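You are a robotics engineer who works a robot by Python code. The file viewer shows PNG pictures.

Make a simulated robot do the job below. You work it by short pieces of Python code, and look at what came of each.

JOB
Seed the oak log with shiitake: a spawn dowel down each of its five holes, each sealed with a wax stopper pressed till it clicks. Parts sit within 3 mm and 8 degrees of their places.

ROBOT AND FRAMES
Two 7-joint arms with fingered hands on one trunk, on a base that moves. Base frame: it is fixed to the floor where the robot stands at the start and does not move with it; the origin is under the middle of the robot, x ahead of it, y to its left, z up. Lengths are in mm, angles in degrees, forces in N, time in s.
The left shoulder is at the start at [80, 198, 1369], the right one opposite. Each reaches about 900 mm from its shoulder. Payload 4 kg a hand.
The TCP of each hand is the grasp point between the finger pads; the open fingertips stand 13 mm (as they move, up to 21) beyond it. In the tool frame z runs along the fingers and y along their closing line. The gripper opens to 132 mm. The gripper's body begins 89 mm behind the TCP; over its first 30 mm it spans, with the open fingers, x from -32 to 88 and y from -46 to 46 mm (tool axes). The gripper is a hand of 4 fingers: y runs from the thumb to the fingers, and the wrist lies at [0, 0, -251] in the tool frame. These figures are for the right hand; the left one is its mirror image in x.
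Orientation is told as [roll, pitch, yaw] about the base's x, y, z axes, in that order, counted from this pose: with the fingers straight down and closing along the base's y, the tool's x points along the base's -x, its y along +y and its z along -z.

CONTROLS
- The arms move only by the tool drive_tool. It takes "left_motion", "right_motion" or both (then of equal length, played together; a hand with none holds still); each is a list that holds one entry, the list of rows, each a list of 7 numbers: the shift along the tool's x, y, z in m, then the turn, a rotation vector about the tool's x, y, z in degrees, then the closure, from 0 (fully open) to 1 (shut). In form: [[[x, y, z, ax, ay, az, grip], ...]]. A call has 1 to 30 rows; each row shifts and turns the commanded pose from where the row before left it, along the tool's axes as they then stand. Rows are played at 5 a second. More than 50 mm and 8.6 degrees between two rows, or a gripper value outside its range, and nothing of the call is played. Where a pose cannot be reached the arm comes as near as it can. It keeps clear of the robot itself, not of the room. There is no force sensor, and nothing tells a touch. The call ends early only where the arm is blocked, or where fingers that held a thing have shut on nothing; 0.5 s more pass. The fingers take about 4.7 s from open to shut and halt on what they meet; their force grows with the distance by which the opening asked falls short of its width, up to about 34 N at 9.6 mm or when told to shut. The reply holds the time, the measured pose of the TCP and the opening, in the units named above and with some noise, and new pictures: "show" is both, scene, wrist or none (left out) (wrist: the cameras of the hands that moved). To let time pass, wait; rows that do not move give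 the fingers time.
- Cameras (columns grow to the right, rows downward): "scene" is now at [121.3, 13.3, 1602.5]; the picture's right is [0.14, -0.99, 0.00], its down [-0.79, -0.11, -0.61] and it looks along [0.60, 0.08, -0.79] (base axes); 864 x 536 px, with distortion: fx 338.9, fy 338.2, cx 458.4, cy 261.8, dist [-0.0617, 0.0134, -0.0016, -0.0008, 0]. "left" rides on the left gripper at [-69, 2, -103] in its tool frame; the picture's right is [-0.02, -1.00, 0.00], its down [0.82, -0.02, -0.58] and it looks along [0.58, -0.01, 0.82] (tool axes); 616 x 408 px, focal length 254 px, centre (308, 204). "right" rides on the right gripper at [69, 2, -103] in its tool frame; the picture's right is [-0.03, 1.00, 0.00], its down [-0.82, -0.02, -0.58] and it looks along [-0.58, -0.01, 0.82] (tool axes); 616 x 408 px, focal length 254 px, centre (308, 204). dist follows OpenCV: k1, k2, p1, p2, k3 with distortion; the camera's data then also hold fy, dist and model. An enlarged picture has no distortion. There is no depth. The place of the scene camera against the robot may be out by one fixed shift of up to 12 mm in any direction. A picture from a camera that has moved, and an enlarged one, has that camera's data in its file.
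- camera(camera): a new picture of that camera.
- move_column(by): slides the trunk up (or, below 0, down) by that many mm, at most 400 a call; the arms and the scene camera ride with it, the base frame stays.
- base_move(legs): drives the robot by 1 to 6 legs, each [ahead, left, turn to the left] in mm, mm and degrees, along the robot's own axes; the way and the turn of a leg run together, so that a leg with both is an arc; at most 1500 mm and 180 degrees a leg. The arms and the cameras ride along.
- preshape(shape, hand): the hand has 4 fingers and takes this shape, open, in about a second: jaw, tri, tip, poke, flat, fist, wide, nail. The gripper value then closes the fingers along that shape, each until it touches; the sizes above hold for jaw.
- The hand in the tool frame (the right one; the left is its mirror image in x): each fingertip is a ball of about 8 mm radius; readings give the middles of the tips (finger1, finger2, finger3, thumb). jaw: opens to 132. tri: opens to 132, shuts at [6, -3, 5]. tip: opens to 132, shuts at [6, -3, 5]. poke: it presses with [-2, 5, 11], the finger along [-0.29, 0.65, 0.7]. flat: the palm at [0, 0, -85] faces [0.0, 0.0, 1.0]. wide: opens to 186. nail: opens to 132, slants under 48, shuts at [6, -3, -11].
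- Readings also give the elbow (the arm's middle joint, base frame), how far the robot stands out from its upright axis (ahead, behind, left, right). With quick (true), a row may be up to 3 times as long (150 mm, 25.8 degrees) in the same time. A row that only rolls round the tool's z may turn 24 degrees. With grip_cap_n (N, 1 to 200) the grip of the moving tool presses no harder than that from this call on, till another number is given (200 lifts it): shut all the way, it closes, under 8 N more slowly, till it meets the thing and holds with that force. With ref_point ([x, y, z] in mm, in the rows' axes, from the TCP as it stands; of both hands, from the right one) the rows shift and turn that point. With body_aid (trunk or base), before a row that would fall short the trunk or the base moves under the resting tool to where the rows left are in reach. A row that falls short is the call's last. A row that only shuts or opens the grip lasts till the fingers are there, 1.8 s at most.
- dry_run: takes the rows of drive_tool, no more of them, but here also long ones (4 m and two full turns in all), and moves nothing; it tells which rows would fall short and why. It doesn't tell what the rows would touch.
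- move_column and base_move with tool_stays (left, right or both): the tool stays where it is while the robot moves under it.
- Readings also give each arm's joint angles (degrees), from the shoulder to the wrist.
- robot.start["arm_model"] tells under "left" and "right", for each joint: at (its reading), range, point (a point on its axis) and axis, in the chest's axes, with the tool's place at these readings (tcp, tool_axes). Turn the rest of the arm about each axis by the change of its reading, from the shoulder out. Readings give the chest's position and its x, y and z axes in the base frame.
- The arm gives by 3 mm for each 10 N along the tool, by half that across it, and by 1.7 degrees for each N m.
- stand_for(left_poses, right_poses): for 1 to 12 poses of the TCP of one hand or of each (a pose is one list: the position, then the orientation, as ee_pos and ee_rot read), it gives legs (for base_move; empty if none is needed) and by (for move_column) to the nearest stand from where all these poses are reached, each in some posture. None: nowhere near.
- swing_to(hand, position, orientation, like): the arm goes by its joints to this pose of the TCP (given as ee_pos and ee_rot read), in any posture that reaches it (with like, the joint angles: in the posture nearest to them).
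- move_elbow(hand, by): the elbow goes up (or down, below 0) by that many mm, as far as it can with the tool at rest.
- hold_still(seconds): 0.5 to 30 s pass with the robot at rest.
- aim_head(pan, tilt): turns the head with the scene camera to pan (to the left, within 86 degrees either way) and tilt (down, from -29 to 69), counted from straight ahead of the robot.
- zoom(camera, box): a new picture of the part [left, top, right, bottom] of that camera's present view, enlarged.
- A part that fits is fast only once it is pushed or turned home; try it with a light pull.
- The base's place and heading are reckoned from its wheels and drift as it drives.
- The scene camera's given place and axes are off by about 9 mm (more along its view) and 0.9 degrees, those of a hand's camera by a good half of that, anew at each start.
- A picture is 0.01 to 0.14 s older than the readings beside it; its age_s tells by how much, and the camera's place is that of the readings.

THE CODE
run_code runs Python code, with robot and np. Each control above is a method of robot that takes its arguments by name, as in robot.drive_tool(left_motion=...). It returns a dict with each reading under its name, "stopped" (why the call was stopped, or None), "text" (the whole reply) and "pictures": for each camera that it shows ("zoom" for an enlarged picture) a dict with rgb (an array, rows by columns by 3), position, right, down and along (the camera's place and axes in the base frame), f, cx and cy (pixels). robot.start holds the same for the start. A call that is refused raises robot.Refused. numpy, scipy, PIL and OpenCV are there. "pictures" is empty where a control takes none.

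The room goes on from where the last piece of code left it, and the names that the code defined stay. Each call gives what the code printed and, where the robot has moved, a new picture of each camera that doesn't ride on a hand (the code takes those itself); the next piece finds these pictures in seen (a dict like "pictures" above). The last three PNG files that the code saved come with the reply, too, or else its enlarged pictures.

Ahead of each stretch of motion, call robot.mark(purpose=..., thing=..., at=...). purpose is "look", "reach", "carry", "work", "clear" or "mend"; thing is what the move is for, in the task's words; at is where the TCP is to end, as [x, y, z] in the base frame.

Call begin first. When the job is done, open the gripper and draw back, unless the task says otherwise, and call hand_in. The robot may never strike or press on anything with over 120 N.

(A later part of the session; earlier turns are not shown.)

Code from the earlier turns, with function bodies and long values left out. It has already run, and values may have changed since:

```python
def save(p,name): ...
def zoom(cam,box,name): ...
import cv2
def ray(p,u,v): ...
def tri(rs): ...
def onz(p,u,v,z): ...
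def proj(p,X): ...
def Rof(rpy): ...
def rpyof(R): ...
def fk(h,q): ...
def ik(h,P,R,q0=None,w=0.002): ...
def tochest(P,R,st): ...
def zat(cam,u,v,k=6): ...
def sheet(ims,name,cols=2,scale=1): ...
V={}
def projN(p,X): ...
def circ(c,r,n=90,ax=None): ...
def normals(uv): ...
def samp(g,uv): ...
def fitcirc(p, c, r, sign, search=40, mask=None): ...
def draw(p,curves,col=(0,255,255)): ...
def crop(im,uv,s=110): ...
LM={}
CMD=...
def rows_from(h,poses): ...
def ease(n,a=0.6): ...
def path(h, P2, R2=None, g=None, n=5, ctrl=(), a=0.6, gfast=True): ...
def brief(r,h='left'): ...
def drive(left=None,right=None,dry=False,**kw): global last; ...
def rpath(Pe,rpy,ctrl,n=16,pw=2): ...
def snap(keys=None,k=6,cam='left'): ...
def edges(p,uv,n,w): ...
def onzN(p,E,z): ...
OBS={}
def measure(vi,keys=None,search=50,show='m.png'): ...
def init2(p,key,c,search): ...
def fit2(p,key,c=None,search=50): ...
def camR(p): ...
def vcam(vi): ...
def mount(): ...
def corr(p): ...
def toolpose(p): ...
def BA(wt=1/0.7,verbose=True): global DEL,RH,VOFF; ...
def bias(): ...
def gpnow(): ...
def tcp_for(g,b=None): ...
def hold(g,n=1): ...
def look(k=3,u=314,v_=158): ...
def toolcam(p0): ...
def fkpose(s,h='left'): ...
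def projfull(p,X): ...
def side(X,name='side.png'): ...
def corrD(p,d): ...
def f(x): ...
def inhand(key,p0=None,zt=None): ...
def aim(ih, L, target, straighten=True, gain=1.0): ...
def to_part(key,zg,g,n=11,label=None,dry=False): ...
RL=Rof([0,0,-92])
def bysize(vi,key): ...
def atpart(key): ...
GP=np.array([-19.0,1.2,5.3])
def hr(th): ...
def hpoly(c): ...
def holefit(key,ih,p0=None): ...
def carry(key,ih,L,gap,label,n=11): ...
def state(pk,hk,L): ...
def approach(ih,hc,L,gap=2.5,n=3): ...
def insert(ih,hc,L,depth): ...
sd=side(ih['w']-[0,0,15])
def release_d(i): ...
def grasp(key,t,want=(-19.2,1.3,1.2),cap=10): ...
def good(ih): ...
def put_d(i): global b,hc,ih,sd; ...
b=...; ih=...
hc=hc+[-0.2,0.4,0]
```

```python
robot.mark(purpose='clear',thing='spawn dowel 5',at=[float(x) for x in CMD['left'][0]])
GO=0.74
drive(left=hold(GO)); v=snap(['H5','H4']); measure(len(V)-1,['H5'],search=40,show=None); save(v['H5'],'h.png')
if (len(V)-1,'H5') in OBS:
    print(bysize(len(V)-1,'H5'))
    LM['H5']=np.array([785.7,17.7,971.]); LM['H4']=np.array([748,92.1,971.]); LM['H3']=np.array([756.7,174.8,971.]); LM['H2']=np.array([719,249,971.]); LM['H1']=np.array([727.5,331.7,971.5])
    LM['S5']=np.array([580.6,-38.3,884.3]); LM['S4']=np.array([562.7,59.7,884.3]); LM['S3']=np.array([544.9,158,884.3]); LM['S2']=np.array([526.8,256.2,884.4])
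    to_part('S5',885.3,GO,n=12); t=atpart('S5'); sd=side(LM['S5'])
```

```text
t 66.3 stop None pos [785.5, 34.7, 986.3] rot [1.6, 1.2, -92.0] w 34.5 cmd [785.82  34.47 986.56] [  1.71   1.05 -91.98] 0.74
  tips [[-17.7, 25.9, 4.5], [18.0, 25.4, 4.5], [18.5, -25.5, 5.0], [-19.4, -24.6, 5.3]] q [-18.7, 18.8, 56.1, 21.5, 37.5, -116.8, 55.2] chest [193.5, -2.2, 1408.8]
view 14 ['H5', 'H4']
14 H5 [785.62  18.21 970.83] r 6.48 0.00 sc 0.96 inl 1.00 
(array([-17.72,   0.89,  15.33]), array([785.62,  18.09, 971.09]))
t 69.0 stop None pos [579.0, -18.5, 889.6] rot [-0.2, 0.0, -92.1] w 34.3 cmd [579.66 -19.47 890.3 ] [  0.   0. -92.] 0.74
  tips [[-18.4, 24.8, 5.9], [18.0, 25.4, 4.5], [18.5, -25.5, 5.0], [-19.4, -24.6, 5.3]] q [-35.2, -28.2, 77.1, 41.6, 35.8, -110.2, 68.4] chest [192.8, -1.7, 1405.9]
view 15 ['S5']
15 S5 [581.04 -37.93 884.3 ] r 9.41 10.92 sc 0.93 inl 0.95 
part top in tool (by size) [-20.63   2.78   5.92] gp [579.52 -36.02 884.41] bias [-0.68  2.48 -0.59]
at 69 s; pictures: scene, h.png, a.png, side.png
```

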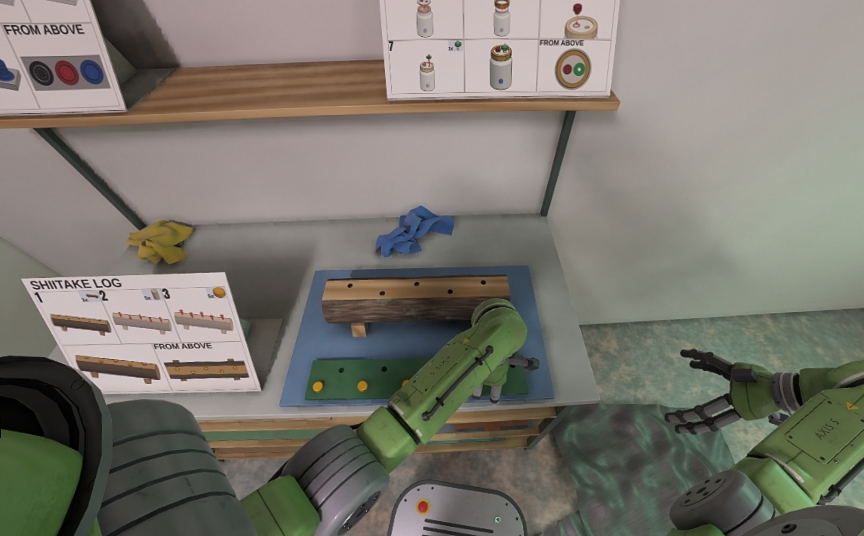

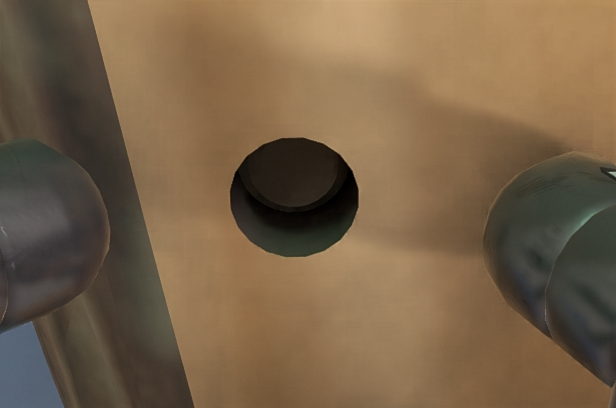

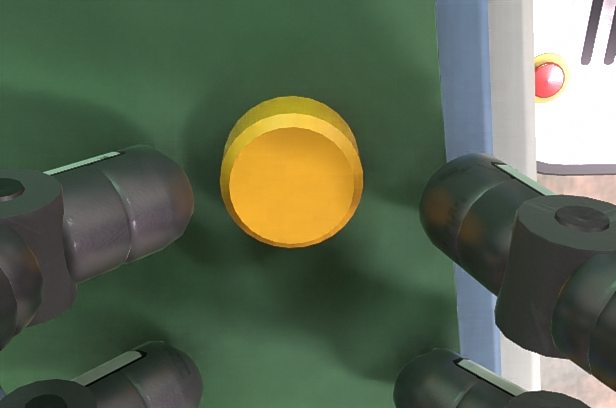

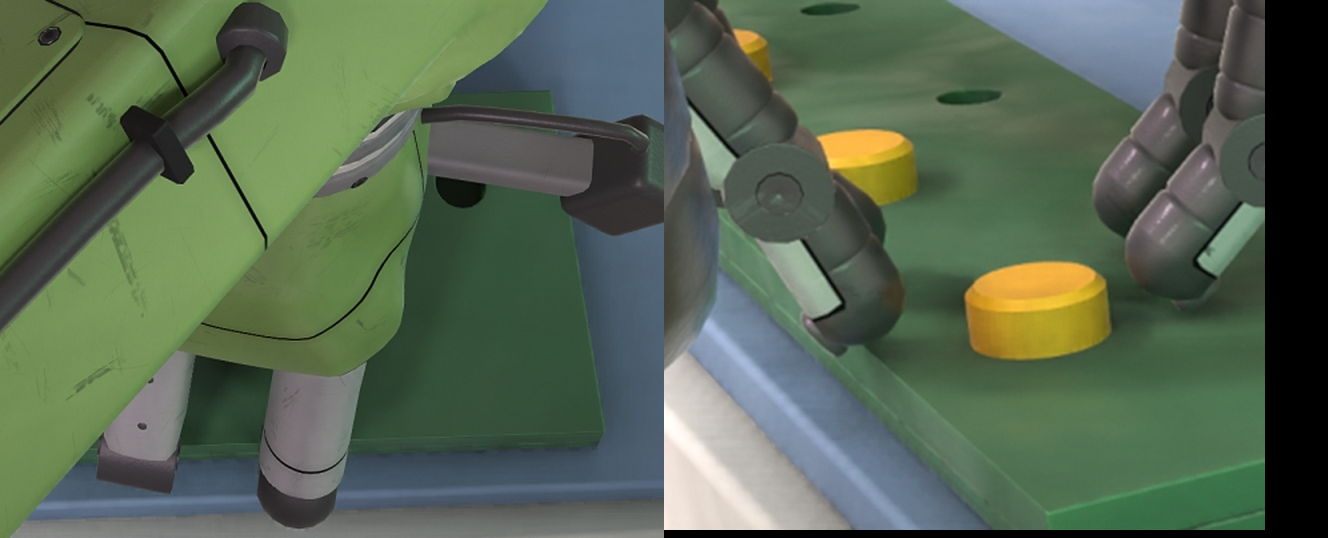

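```python
def grasp_s(key,t,want=(-19.2,1.0,3.7),cap=10):
    d=np.array(t)-want; P,R,g=CMD['left']; e=P+R@d
    drive(left=[(np.r_[e[:2],P[2]],R,0.79),((e+np.r_[e[:2],P[2]])/2,R,0.79),(e,R,0.79),(e,R,1.0)],grip_cap_n=cap)
    return inhand(key,zt=-1.2)
ih=grasp_s('S5',t); sheet([ih['p'],ih['im']],'a.png'); sd=side(LM['S5'])
```

```text
t 70.3 stop None pos [581.6, -19.4, 886.4] rot [-0.1, -0.1, -92.1] w 19.8 cmd [581.39 -20.96 888.08] [  0.   0. -92.] 1.0
  tips [[-18.3, 15.7, 3.2], [18.1, 5.8, 2.0], [17.9, -7.2, 0.1], [-18.7, -16.1, 3.8]] q [-35.1, -27.2, 76.3, 41.1, 35.6, -109.6, 68.0] chest [193.0, -2.1, 1406.4]
in hand: top [-18.68   0.25   3.83] lean [ 0.11 -0.19] (top only [-0.1  -0.17] ) world [582.57 -38.52 883.05] world lean [-0.13  0.4 ] inl 178
at 70 s; pictures: scene, a.png, side.png
```

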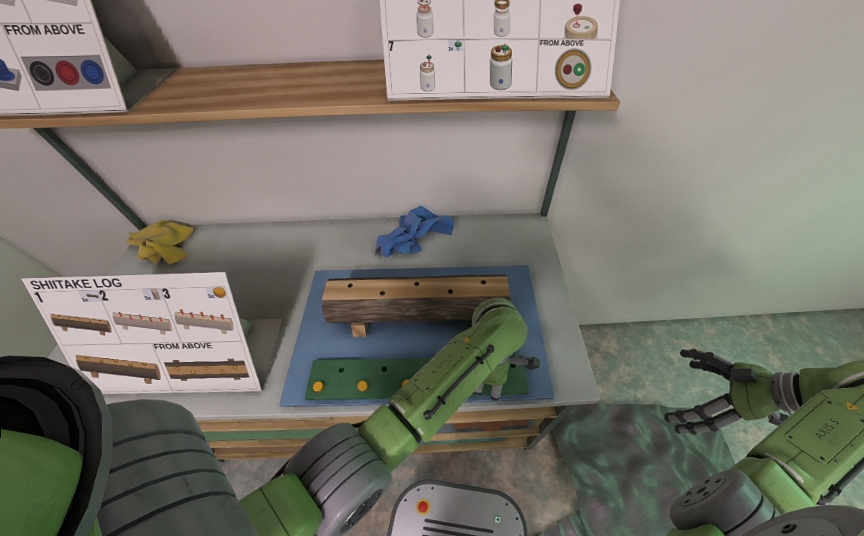

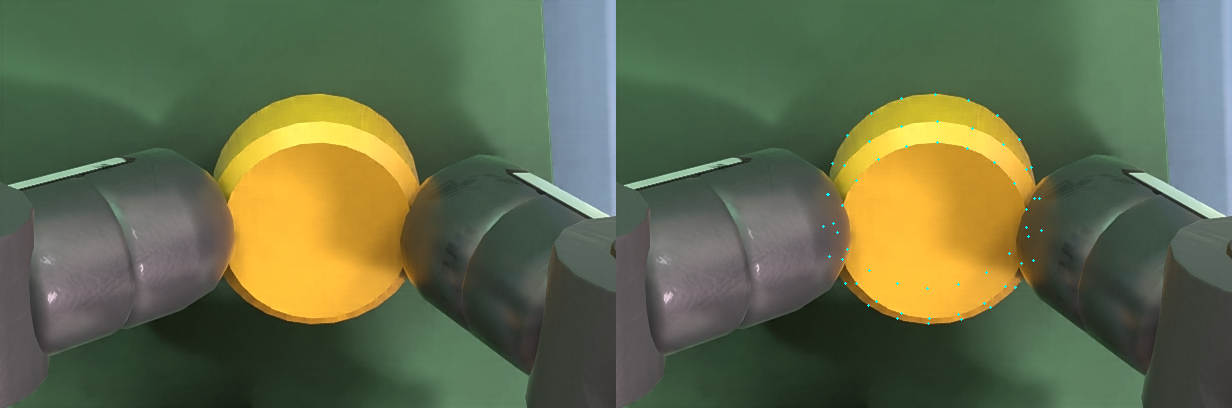

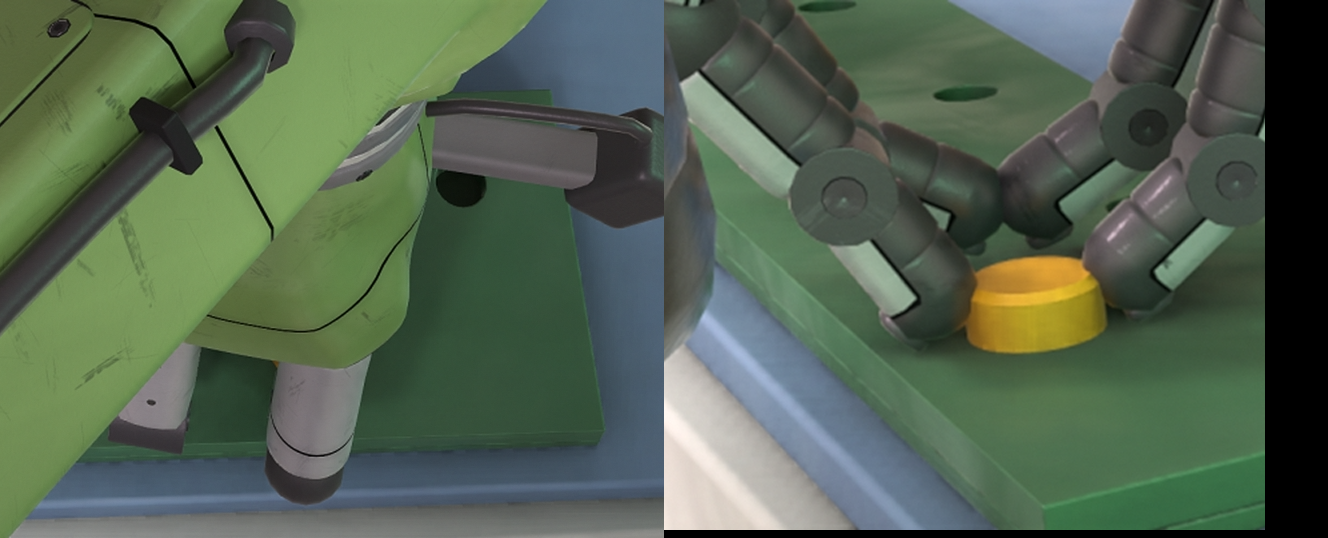

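```python
robot.mark(purpose='carry',thing='wax stopper 5',at=[float(x) for x in LM['H5']+[0,0,10]-RL@GP])
drive(left=path('left',CMD['left'][0]+[0,0,5],n=2))
ih=inhand('S5',zt=-0.5); sheet([ih['p'],ih['im']],'a.png'); sd=side(LM['S5'])
```

```text
t 71.0 stop None pos [581.1, -19.5, 891.1] rot [-0.1, -0.1, -92.1] w 17.8 cmd [581.39 -20.96 893.08] [  0.   0. -92.] 1.0
  tips [[-18.3, 15.7, 3.2], [18.1, 5.8, 2.0], [18.1, -6.4, 0.8], [-18.7, -16.1, 3.8]] q [-35.1, -27.6, 77.2, 41.2, 35.9, -110.5, 68.5] chest [193.4, -2.2, 1406.3]
in hand: top [-18.71   0.3    4.61] lean [ 0.87 -0.27] (top only [ 0.62 -0.29] ) world [581.49 -37.37 888.31] world lean [-0.05  1.01] inl 173
at 71 s; pictures: scene, a.png, side.png
```

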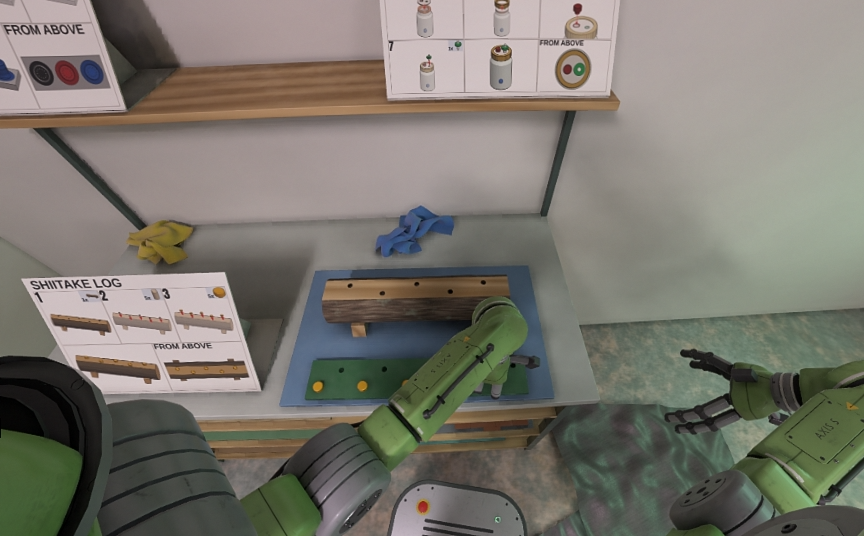

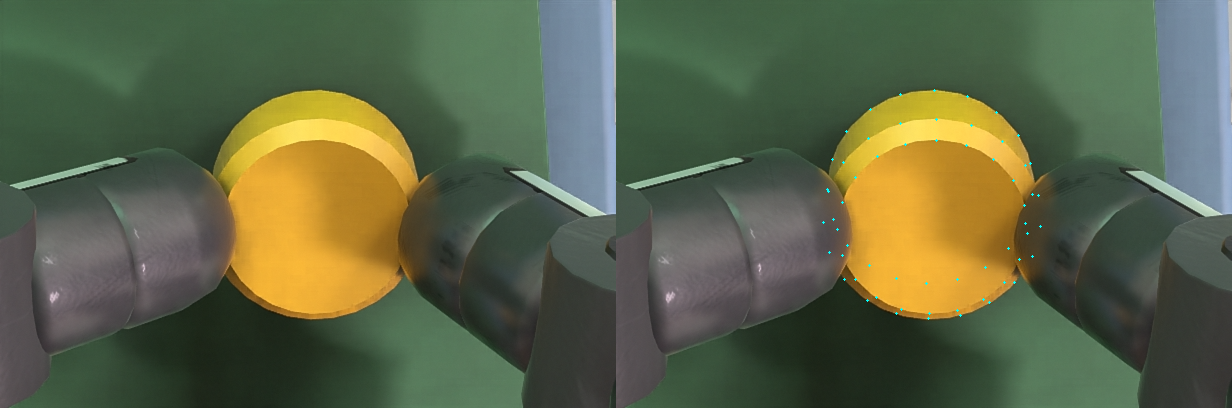

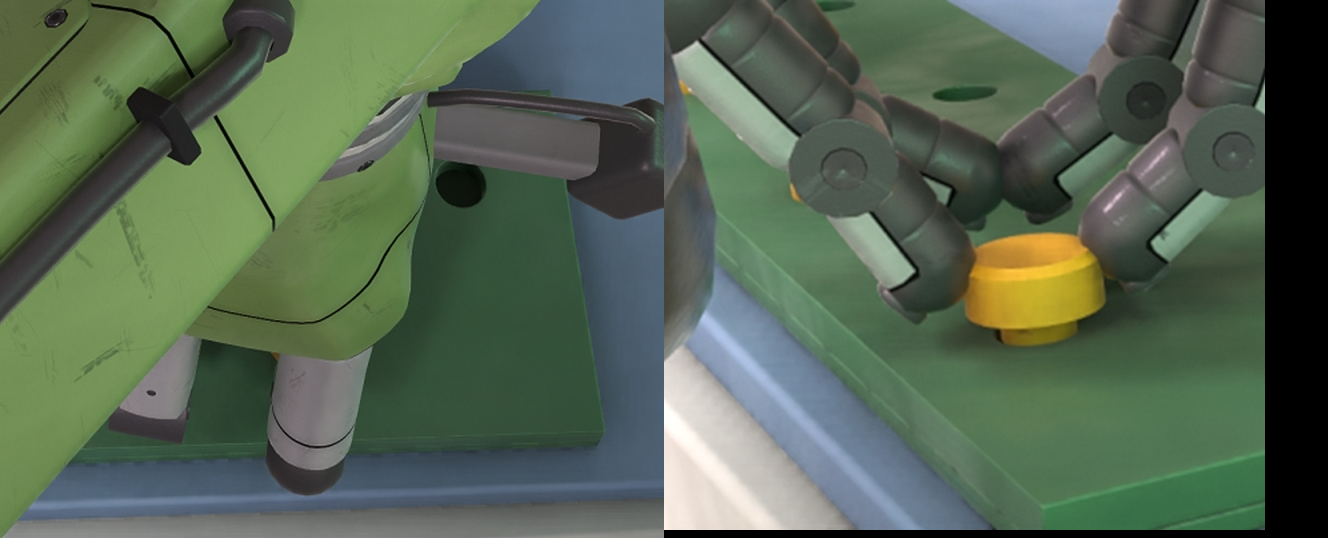

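```python
last=robot.hold_still(seconds=1.2); brief(last)
ih=inhand('S5',zt=-0.5); sheet([ih['p'],ih['im']],'a.png')
```

```text
t 72.2 stop None pos [581.1, -19.5, 891.1] rot [-0.1, -0.1, -92.1] w 17.9 cmd [581.39 -20.96 893.08] [  0.   0. -92.] 1.0
  tips [[-18.3, 15.7, 3.2], [18.1, 5.8, 2.0], [18.1, -6.4, 0.8], [-18.7, -16.1, 3.8]] q [-35.1, -27.6, 77.2, 41.2, 36.0, -110.5, 68.5] chest [193.3, -2.2, 1406.3]
in hand: top [-18.72   0.26   4.6 ] lean [ 0.84 -0.48] (top only [ 0.61 -0.49] ) world [581.53 -37.43 888.34] world lean [-0.23  0.97] inl 177
at 72 s; pictures: scene, a.png
```

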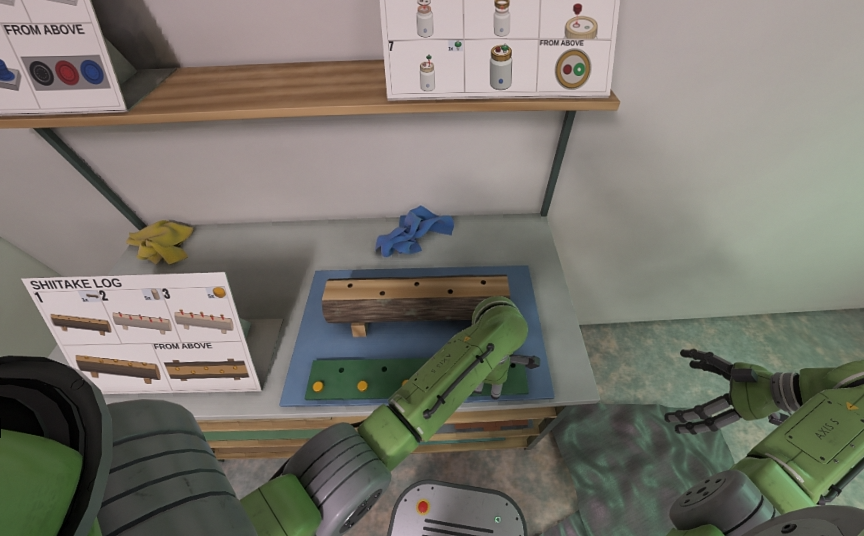

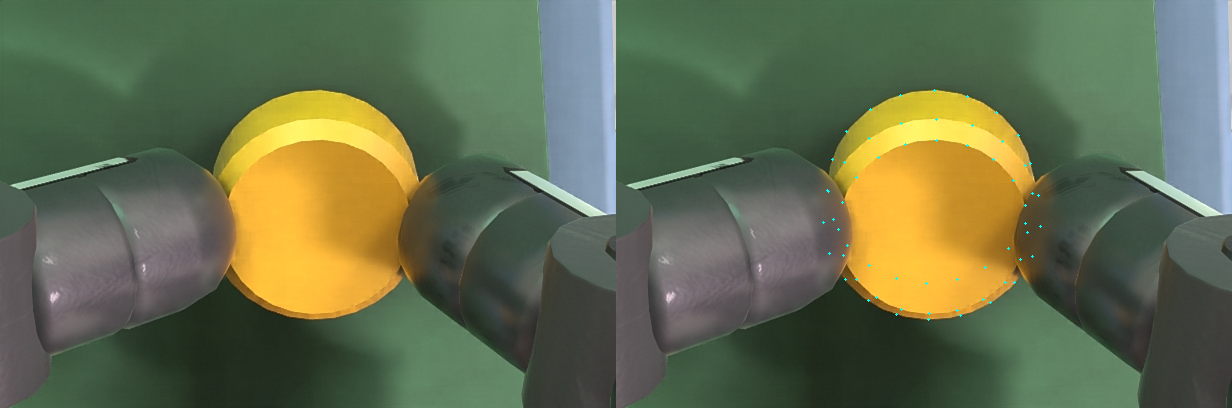

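```python
LS=16.5
pp=carry('H5',ih,LS,17,'wax stopper 5',n=12)
if 'every row' in drive(left=pp,dry=True)['text']:
    drive(left=pp); ih=inhand('S5',zt=-0.5); hc=holefit('H5',ih); print('bottom',ih['w']-LS*ih['axw']); sheet([ih['im'],ih['him']],'a.png'); sd=side(ih['w']-[0,0,15])
    save(robot.camera(camera='left')['pictures']['left'],'left.png')
```

```text
every row is in reach
left fingertips at the last pose, as now bent (base frame): [[802.0, 18.0, 1005.0], [793.0, 54.0, 1009.0], [781.0, 55.0, 1009.0], [770.0, 18.0, 1005.0]]
t 75.5 stop None pos [784.5, 38.2, 1011.0] rot [-0.5, 1.0, -92.1] w 16.5 cmd [ 786.13   36.34 1009.37] [ -0.48   0.84 -92.  ] 1.0
  tips [[-17.8, 16.5, 4.6], [18.1, 5.8, 2.0], [18.1, -6.4, 0.8], [-18.0, -15.3, 4.4]] q [-17.9, 21.3, 59.0, 17.5, 41.3, -122.1, 57.5] chest [194.3, -1.0, 1406.6]
in hand: top [-18.67   1.43   5.16] lean [0.39 2.81] (top only [0.12 2.85] ) world [ 784.82   19.37 1005.05] world lean [ 3.34 -0.67] inl 172
hole seen at [785.89  16.79 971.2 ] inl 91 of 160
bottom [783.86  19.57 988.57]
at 75 s; pictures: scene, a.png, side.png, left.png
```

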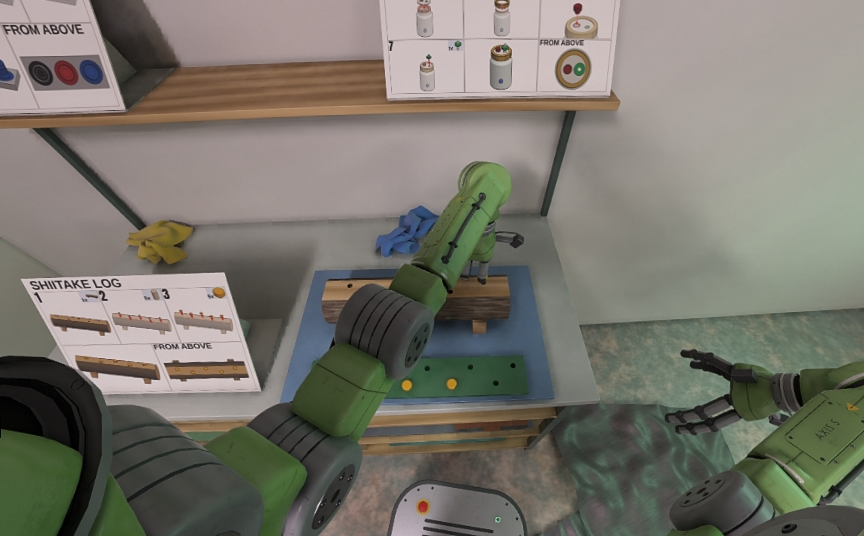

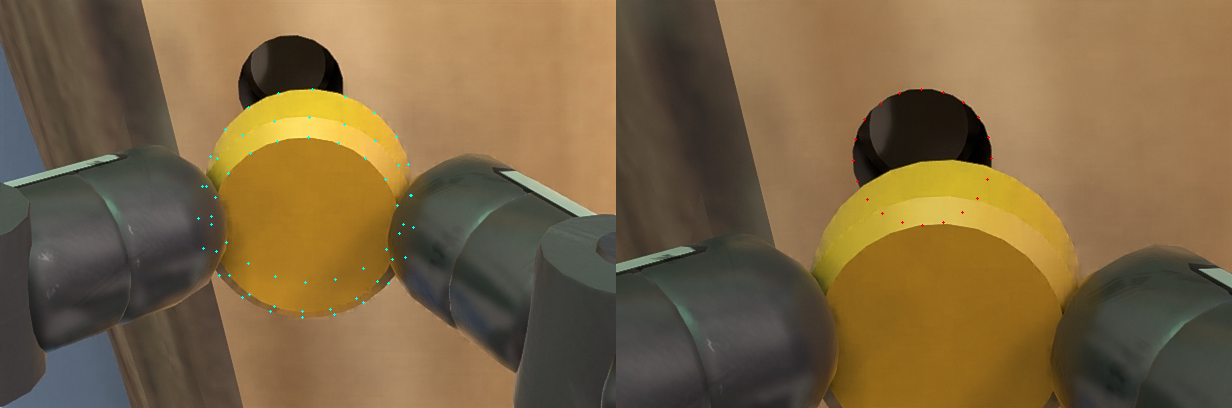

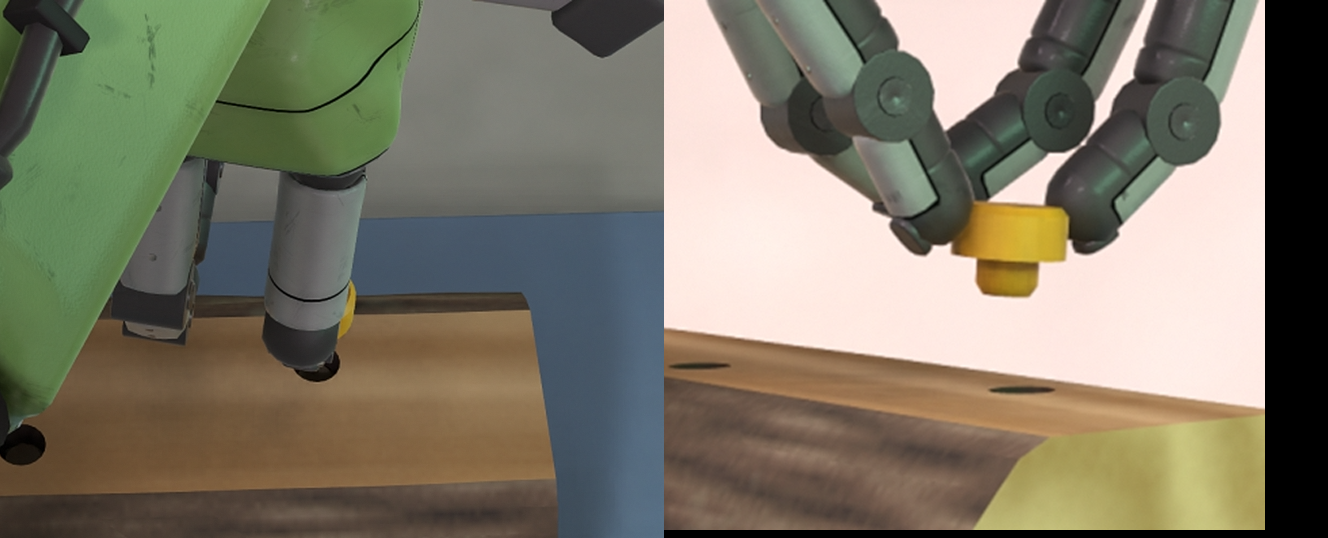

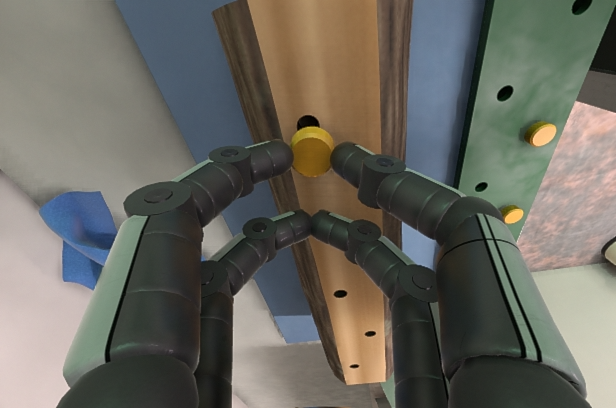

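```python
HS={'H1':[[727.3,331.6,971.7],[727.3,332.1,971.7],[728.1,331.8,971.7]],'H2':[[719.06,249.39,970.99],[718.4,249.23,970.57],[719.32,248.18,971.66]],'H3':[[757.24,174.45,970.32],[756.09,174.64,971.8],[756.68,175.23,970.66]],'H4':[[747.94,92.54,970.94],[747.99,92.06,970.23],[747.96,91.71,971.38]],'H5':[[784.51,18.29,970.83],[786.36,17.37,971.27],[785.62,18.09,971.09]]}
def upd(k,hc):
    if hc is not None: HS[k].append(list(hc))
    LM[k]=np.mean(HS[k],0)
for k in HS: upd(k,None)
upd('H5',hc)
RD=np.zeros(6)
def rview(X,k=9,s=3,w=100,h=70):
    p=robot.camera(camera='right')['pictures']['right']; u=projfull(p,X); z=zat('right',u[0],u[1],k); c=projN(z,np.array(X,float))[0].astype(int)
    im=z['rgb'][max(c[1]-h,0):c[1]+h,max(c[0]-w,0):c[0]+w][::-1,::-1]
    print('side px/mm',s*z['f']/((np.array(X)-z['position'])@z['along']))
    return cv2.resize(im,None,fx=s,fy=s,interpolation=cv2.INTER_CUBIC)
approach(ih,hc+[0.2,0.4,0],LS,gap=2.8,n=4)
ih=inhand('S5',zt=-0.2); b=ih['w']-LS*ih['axw']; print('bottom-hole',b-LM['H5']); sheet([ih['im'],rview(LM['H5']+[0,0,8])],'a.png')
```

```text
bottom now [783.86  19.57 988.57] target [786.09  17.19 974.  ] bias [-2.07  1.69  1.12]
t 76.4 stop stopped in row 3 (left hand): the held thing left the tool; the commanded pose is now the measured one pos [786.7, 34.4, 998.9] rot [1.8, 0.4, -92.1] w 0.1 cmd [787.08  34.22 994.56] [  2.88   0.29 -91.97] 1.0
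  tips [[-18.2, 8.0, 5.7], [18.9, 6.7, 6.7], [17.6, -8.0, 4.5], [-19.1, -7.4, 5.4]] q [-18.3, 18.6, 58.6, 20.5, 39.1, -118.3, 55.6] chest [194.3, -1.1, 1406.6]
t: 76.4
left_ee_pos: [786.7, 34.4, 998.9]
left_ee_rot: [1.8, 0.4, -92.1]
left_gripper_width: 0.1
left_shape: tri
left_fingertips: [[-18.2, 8.0, 5.7], [18.9, 6.7, 6.7], [17.6, -8.0, 4.5], [-19.1, -7.4, 5.4]]
left_joint angles: [-18.3, 18.6, 58.6, 20.5, 39.1, -118.3, 55.6]
left_elbow: [481.4, 129.2, 1242.6]
right_ee_pos: [577.8, -402.0, 985.1]
right_ee_rot: [0.1, -35.0, 65.6]
right_gripper_width: 131.7
right_shape: jaw
right_fingertips: [[17.9, 73.8, 5.5], [-18.3, 73.6, 3.7], [-17.9, -74.1, 4.8], [17.9, -73.5, 4.9]]
right_joint angles: [54.2, -19.6, 81.3, 33.6, 155.2, 144.0, -79.0]
right_elbow: [335.3, -282.4, 1200.5]
left joints allow a turn about the tool's z of: [240.0, -120.0]
trunk travel left (down, up): [-816.0, 24.0]
robot x, y, heading: [190.7, 1.7, 0.5]
stands out: [648.0, 275.0, 282.0, 593.0]
chest position: [194.3, -1.1, 1406.6]
chest axes: [[1.0, 0.0071, -0.0021], [-0.0071, 1.0, 0.0012], [0.0021, -0.0012, 1.0]]
head pan, tilt: [8.0, 52.4]
stopped in row 3 (left hand): the held thing left the tool; the commanded pose is now the measured one
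in hand: top [-18.39  -0.69  13.85] lean [0.08 1.7 ] (top only [-2.36  1.84] ) world [785.83  17.04 984.33] world lean [-0.04 -0.23] inl 112
bottom-hole [ 0.25 -0.53 -3.27]
side px/mm 12.022962486606758
at 76 s; pictures: scene, a.png
```

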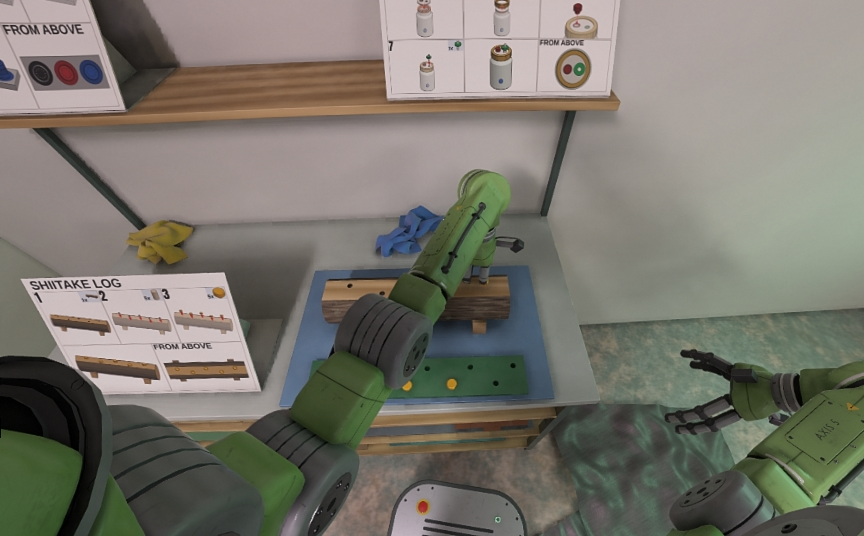

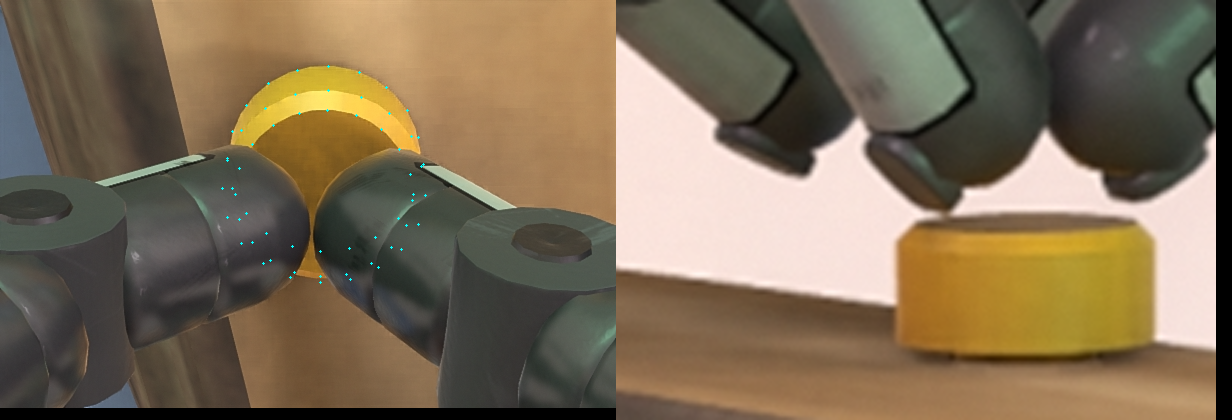

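```python
CMD['left']=[np.array(last['left_ee_pos']),Rof(last['left_ee_rot']),1.0]
PP=np.array([-18.6,0.3,14.5])
P,R=toolpose(ih['p']); print('press point',P+R@PP, CMD['left'][0]+CMD['left'][1]@PP,LM['H5'])
im0=rview(LM['H5']+[0,0,8])
pc=CMD['left'][0]+CMD['left'][1]@PP
e=pc+[-0.8,0.8,-7.5]-RL@PP
robot.mark(purpose='work',thing='wax stopper 5',at=[float(x) for x in e])
drive(left=path('left',e,RL,n=4,ctrl=[e+[0,0,7]],a=0.3))
im1=rview(LM['H5']+[0,0,8]); p=look(4.5); print(toolpose(p)[0]-CMD['left'][0]); sheet([im0,im1,p],'a.png')
```

```text
press point [786.83  16.79 983.71] [786.78  15.89 984.29] [785.59  17.63 971.1 ]
side px/mm 12.022962486606758
t 77.6 stop None pos [787.5, 36.1, 995.1] rot [0.3, 0.0, -92.1] w 0.1 cmd [786.33  35.29 991.29] [  0.   0. -92.] 1.0
  tips [[-17.9, 6.7, 5.0], [17.3, 5.2, 4.8], [18.2, -6.0, 5.2], [-18.5, -5.6, 4.4]] q [-17.8, 21.2, 56.4, 18.7, 39.8, -118.3, 55.4] chest [192.5, -2.2, 1406.6]
side px/mm 12.200025894470345
[0.62 0.88 3.27]
at 78 s; pictures: scene, a.png
```

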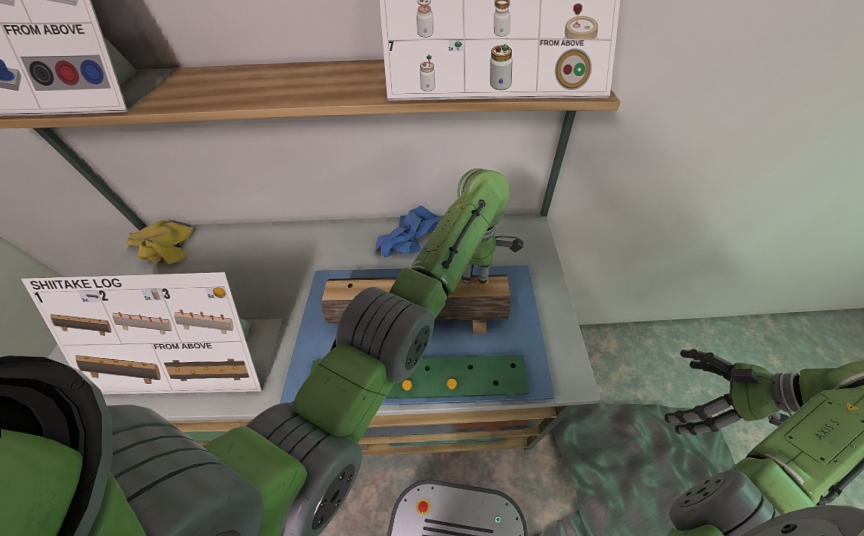

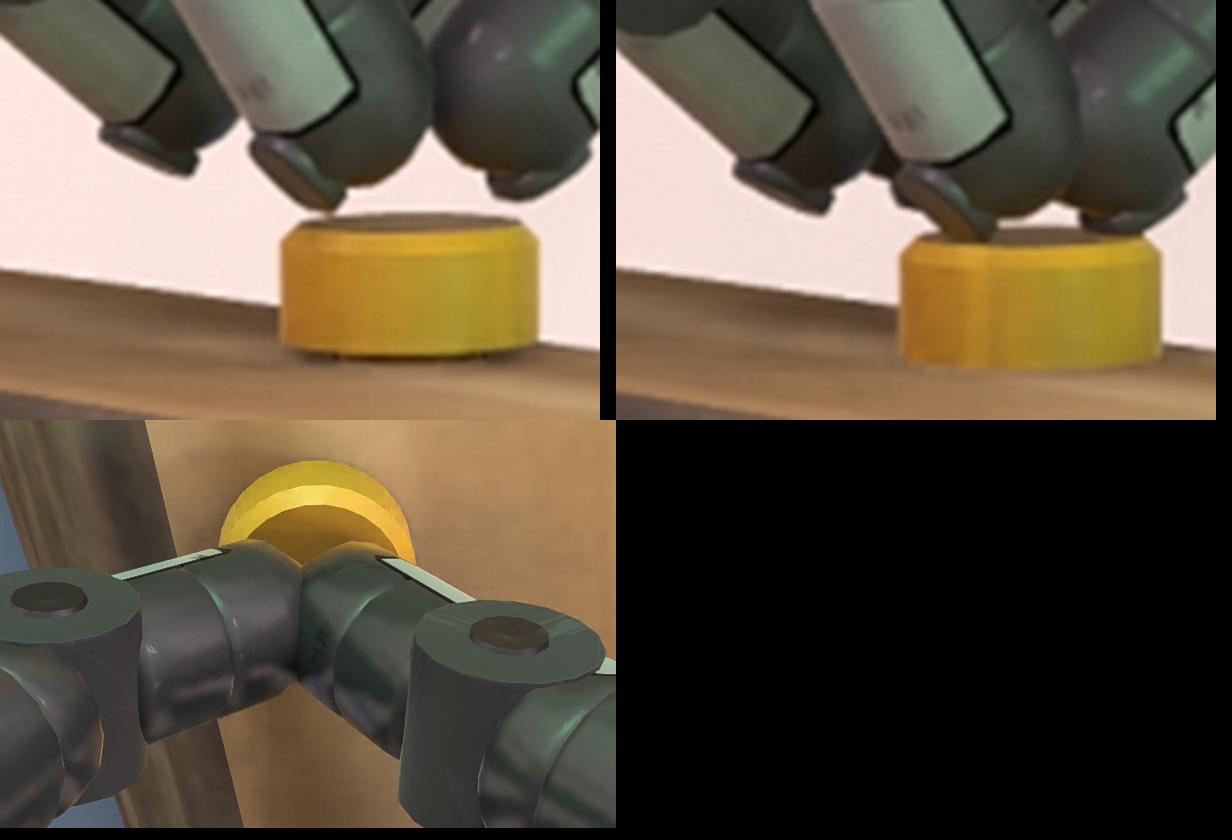

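```python
drive(left=path('left',CMD['left'][0]+[0,0,-5.5],n=3,a=0.3))
im2=rview(LM['H5']+[0,0,8]); p=look(4.5); print(toolpose(p)[0]-CMD['left'][0]); sheet([im1,im2,p],'a.png')
```

```text
t 78.4 stop None pos [787.8, 36.1, 994.7] rot [0.4, -0.4, -92.1] w 0.1 cmd [786.33  35.29 985.79] [  0.   0. -92.] 1.0
  tips [[-17.9, 6.7, 5.0], [17.3, 5.2, 4.8], [18.2, -6.0, 5.2], [-18.5, -5.6, 4.4]] q [-17.6, 21.7, 55.8, 18.7, 40.0, -117.7, 54.8] chest [190.6, -1.4, 1406.6]
side px/mm 11.997203990925353
[1.23 0.81 8.48]
at 78 s; pictures: scene, a.png
```

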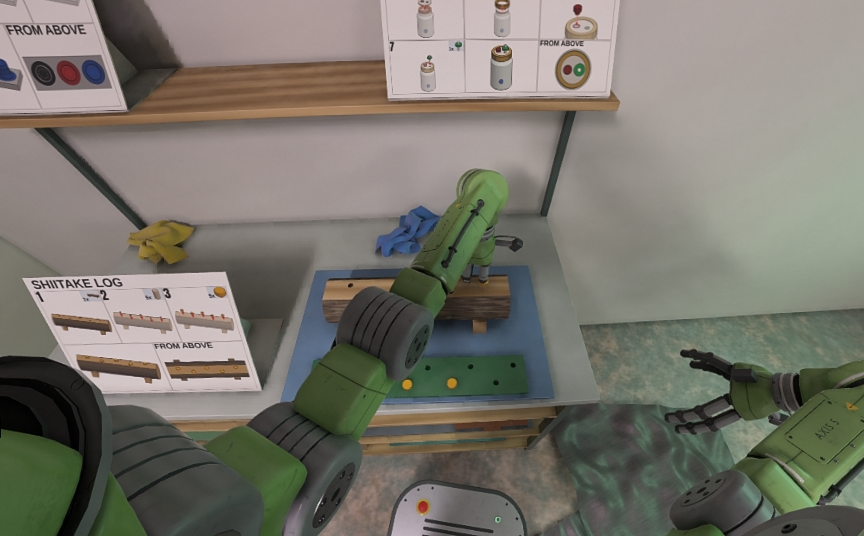

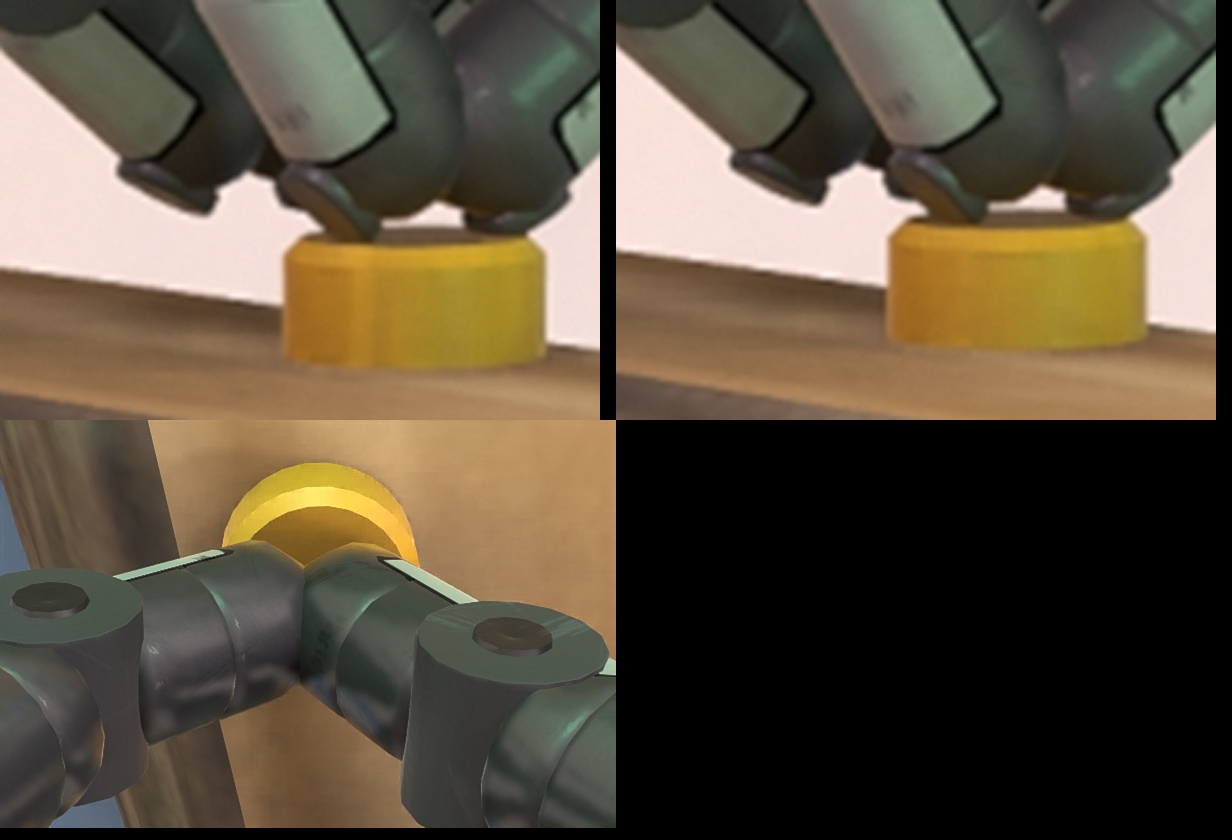

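```python
P=CMD['left'][0].copy()
robot.mark(purpose='work',thing='wax stopper 5 (light pull)',at=[float(P[0]),float(P[1]),986.])
drive(left=[(np.r_[P[:2],z],RL,g) for z,g in [(992,1.0),(997.5,1.0),(999,0.77),(999,0.77),(999,0.77),(998.5,0.77),(998,0.77),(997,0.77),(993,0.77),(989,0.77),(987,0.77)]])
LM['S5']=LM['H5']+[0,0,9.7]
t=atpart('S5'); im=rview(LM['H5']+[0,0,8],w=130); sheet([look(),im],'a.png')
```

```text
t 81.0 stop None pos [787.4, 36.7, 986.2] rot [-0.1, 0.0, -92.0] w 29.0 cmd [786.33  35.29 987.  ] [  0.   0. -92.] 0.77
  tips [[-17.3, 23.4, 5.0], [17.6, 23.4, 6.2], [18.2, -22.9, 4.5], [-19.0, -23.7, 6.3]] q [-17.7, 21.5, 55.4, 18.4, 39.4, -117.2, 54.6] chest [192.9, -2.7, 1405.7]
view 16 ['S5']
16 S5 [786.04  17.44 980.8 ] r 9.46 10.98 sc 0.89 inl 0.94 
part top in tool (by size) [-18.75  -0.72   5.63] gp [787.95  17.07 981.25] bias [ 1.09  0.81 -0.45]
side px/mm 11.908936355851937
at 81 s; pictures: scene, a.png
```

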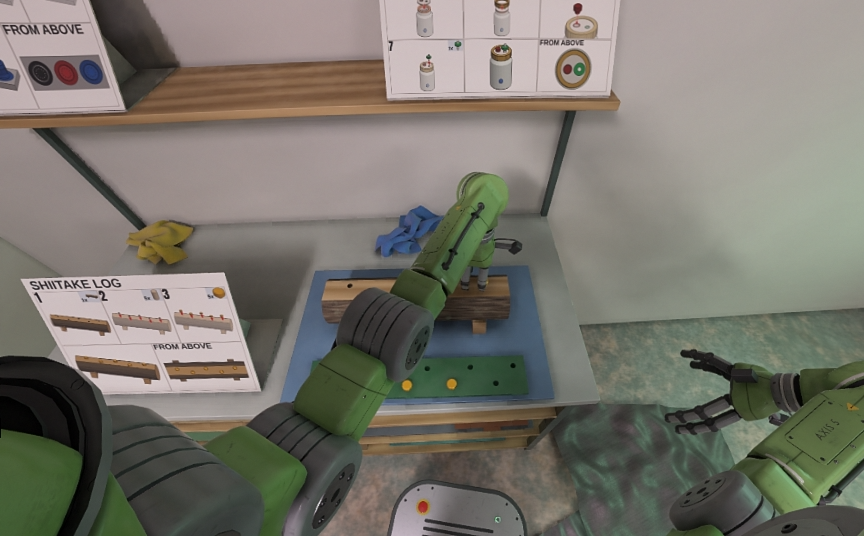

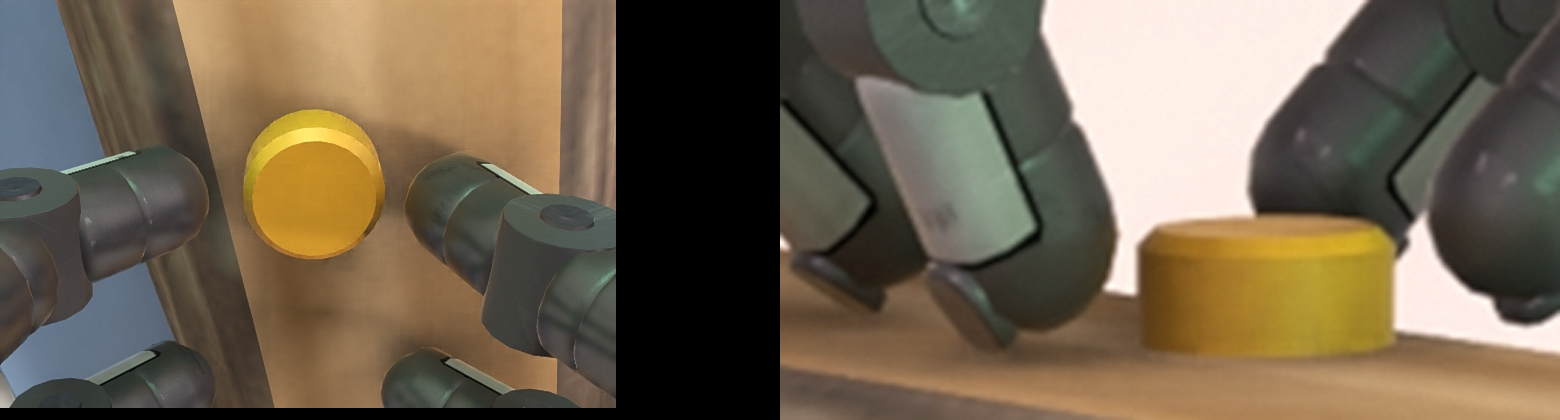

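```python
P=CMD['left'][0]+RL@[0,-1.3,0]
GS=0.86
drive(left=[(P,RL,GS),(P-[0,0,0.6],RL,GS),(P-[0,0,1.5],RL,GS)],grip_cap_n=6)
ih=inhand('S5',zt=-0.8); im=rview(LM['H5']+[0,0,8],w=130); sheet([ih['p'],im],'a.png')
```

```text
t 82.0 stop None pos [785.7, 34.8, 986.0] rot [0.0, -0.1, -91.9] w 17.5 cmd [785.03  35.33 985.5 ] [  0.   0. -92.] 0.86
  tips [[-17.6, 19.1, 6.2], [17.9, 15.7, 4.8], [17.6, -17.4, 5.0], [-18.3, -17.3, 5.6]] q [-17.7, 20.5, 56.3, 18.7, 39.5, -117.3, 54.8] chest [192.9, -2.7, 1405.8]
in hand: top [-18.26   1.54   5.61] lean [ 0.22 -0.1 ] (top only [ 0.06 -0.04] ) world [786.38  19.14 980.86] world lean [-0.05  0.4 ] inl 202
side px/mm 11.906861956160597
at 82 s; pictures: scene, a.png
```

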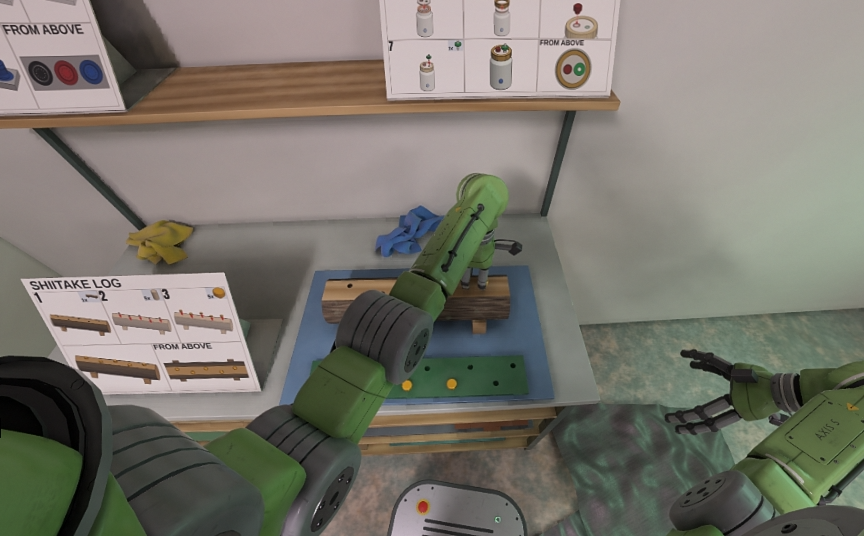

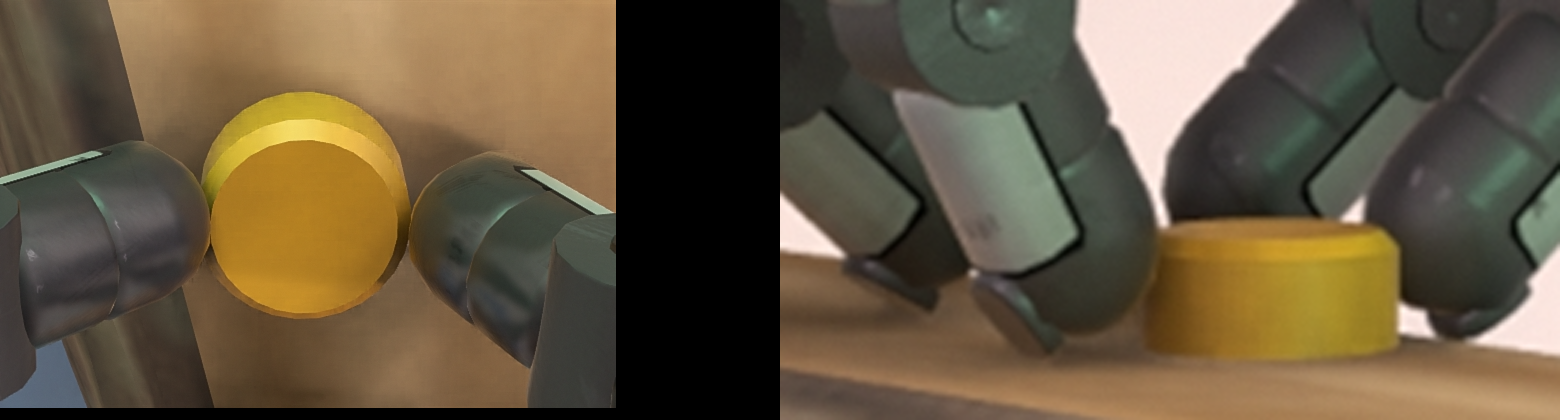

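```python
drive(left=path('left',CMD['left'][0]+[0,0,4],n=2))
ih=inhand('S5',zt=2.5); im2=rview(LM['H5']+[0,0,8],w=130); sheet([ih['p'],im2],'a.png')
```

```text
t 82.8 stop None pos [785.6, 35.9, 988.6] rot [-0.1, -0.1, -91.9] w 17.2 cmd [785.03  35.33 989.5 ] [  0.   0. -92.] 0.86
  tips [[-18.0, 18.1, 5.6], [18.7, 17.5, 4.6], [17.6, -17.4, 5.0], [-18.3, -17.3, 5.6]] q [-17.8, 20.2, 57.0, 18.6, 39.8, -117.8, 55.2] chest [193.4, -2.6, 1405.7]
in hand: top [-17.87   2.03   8.15] lean [ 0.24 -0.3 ] (top only [ 0.11 -0.33] ) world [785.38  17.91 980.07] world lean [-0.2   0.48] inl 194
side px/mm 11.912024843436564
at 83 s; pictures: scene, a.png
```

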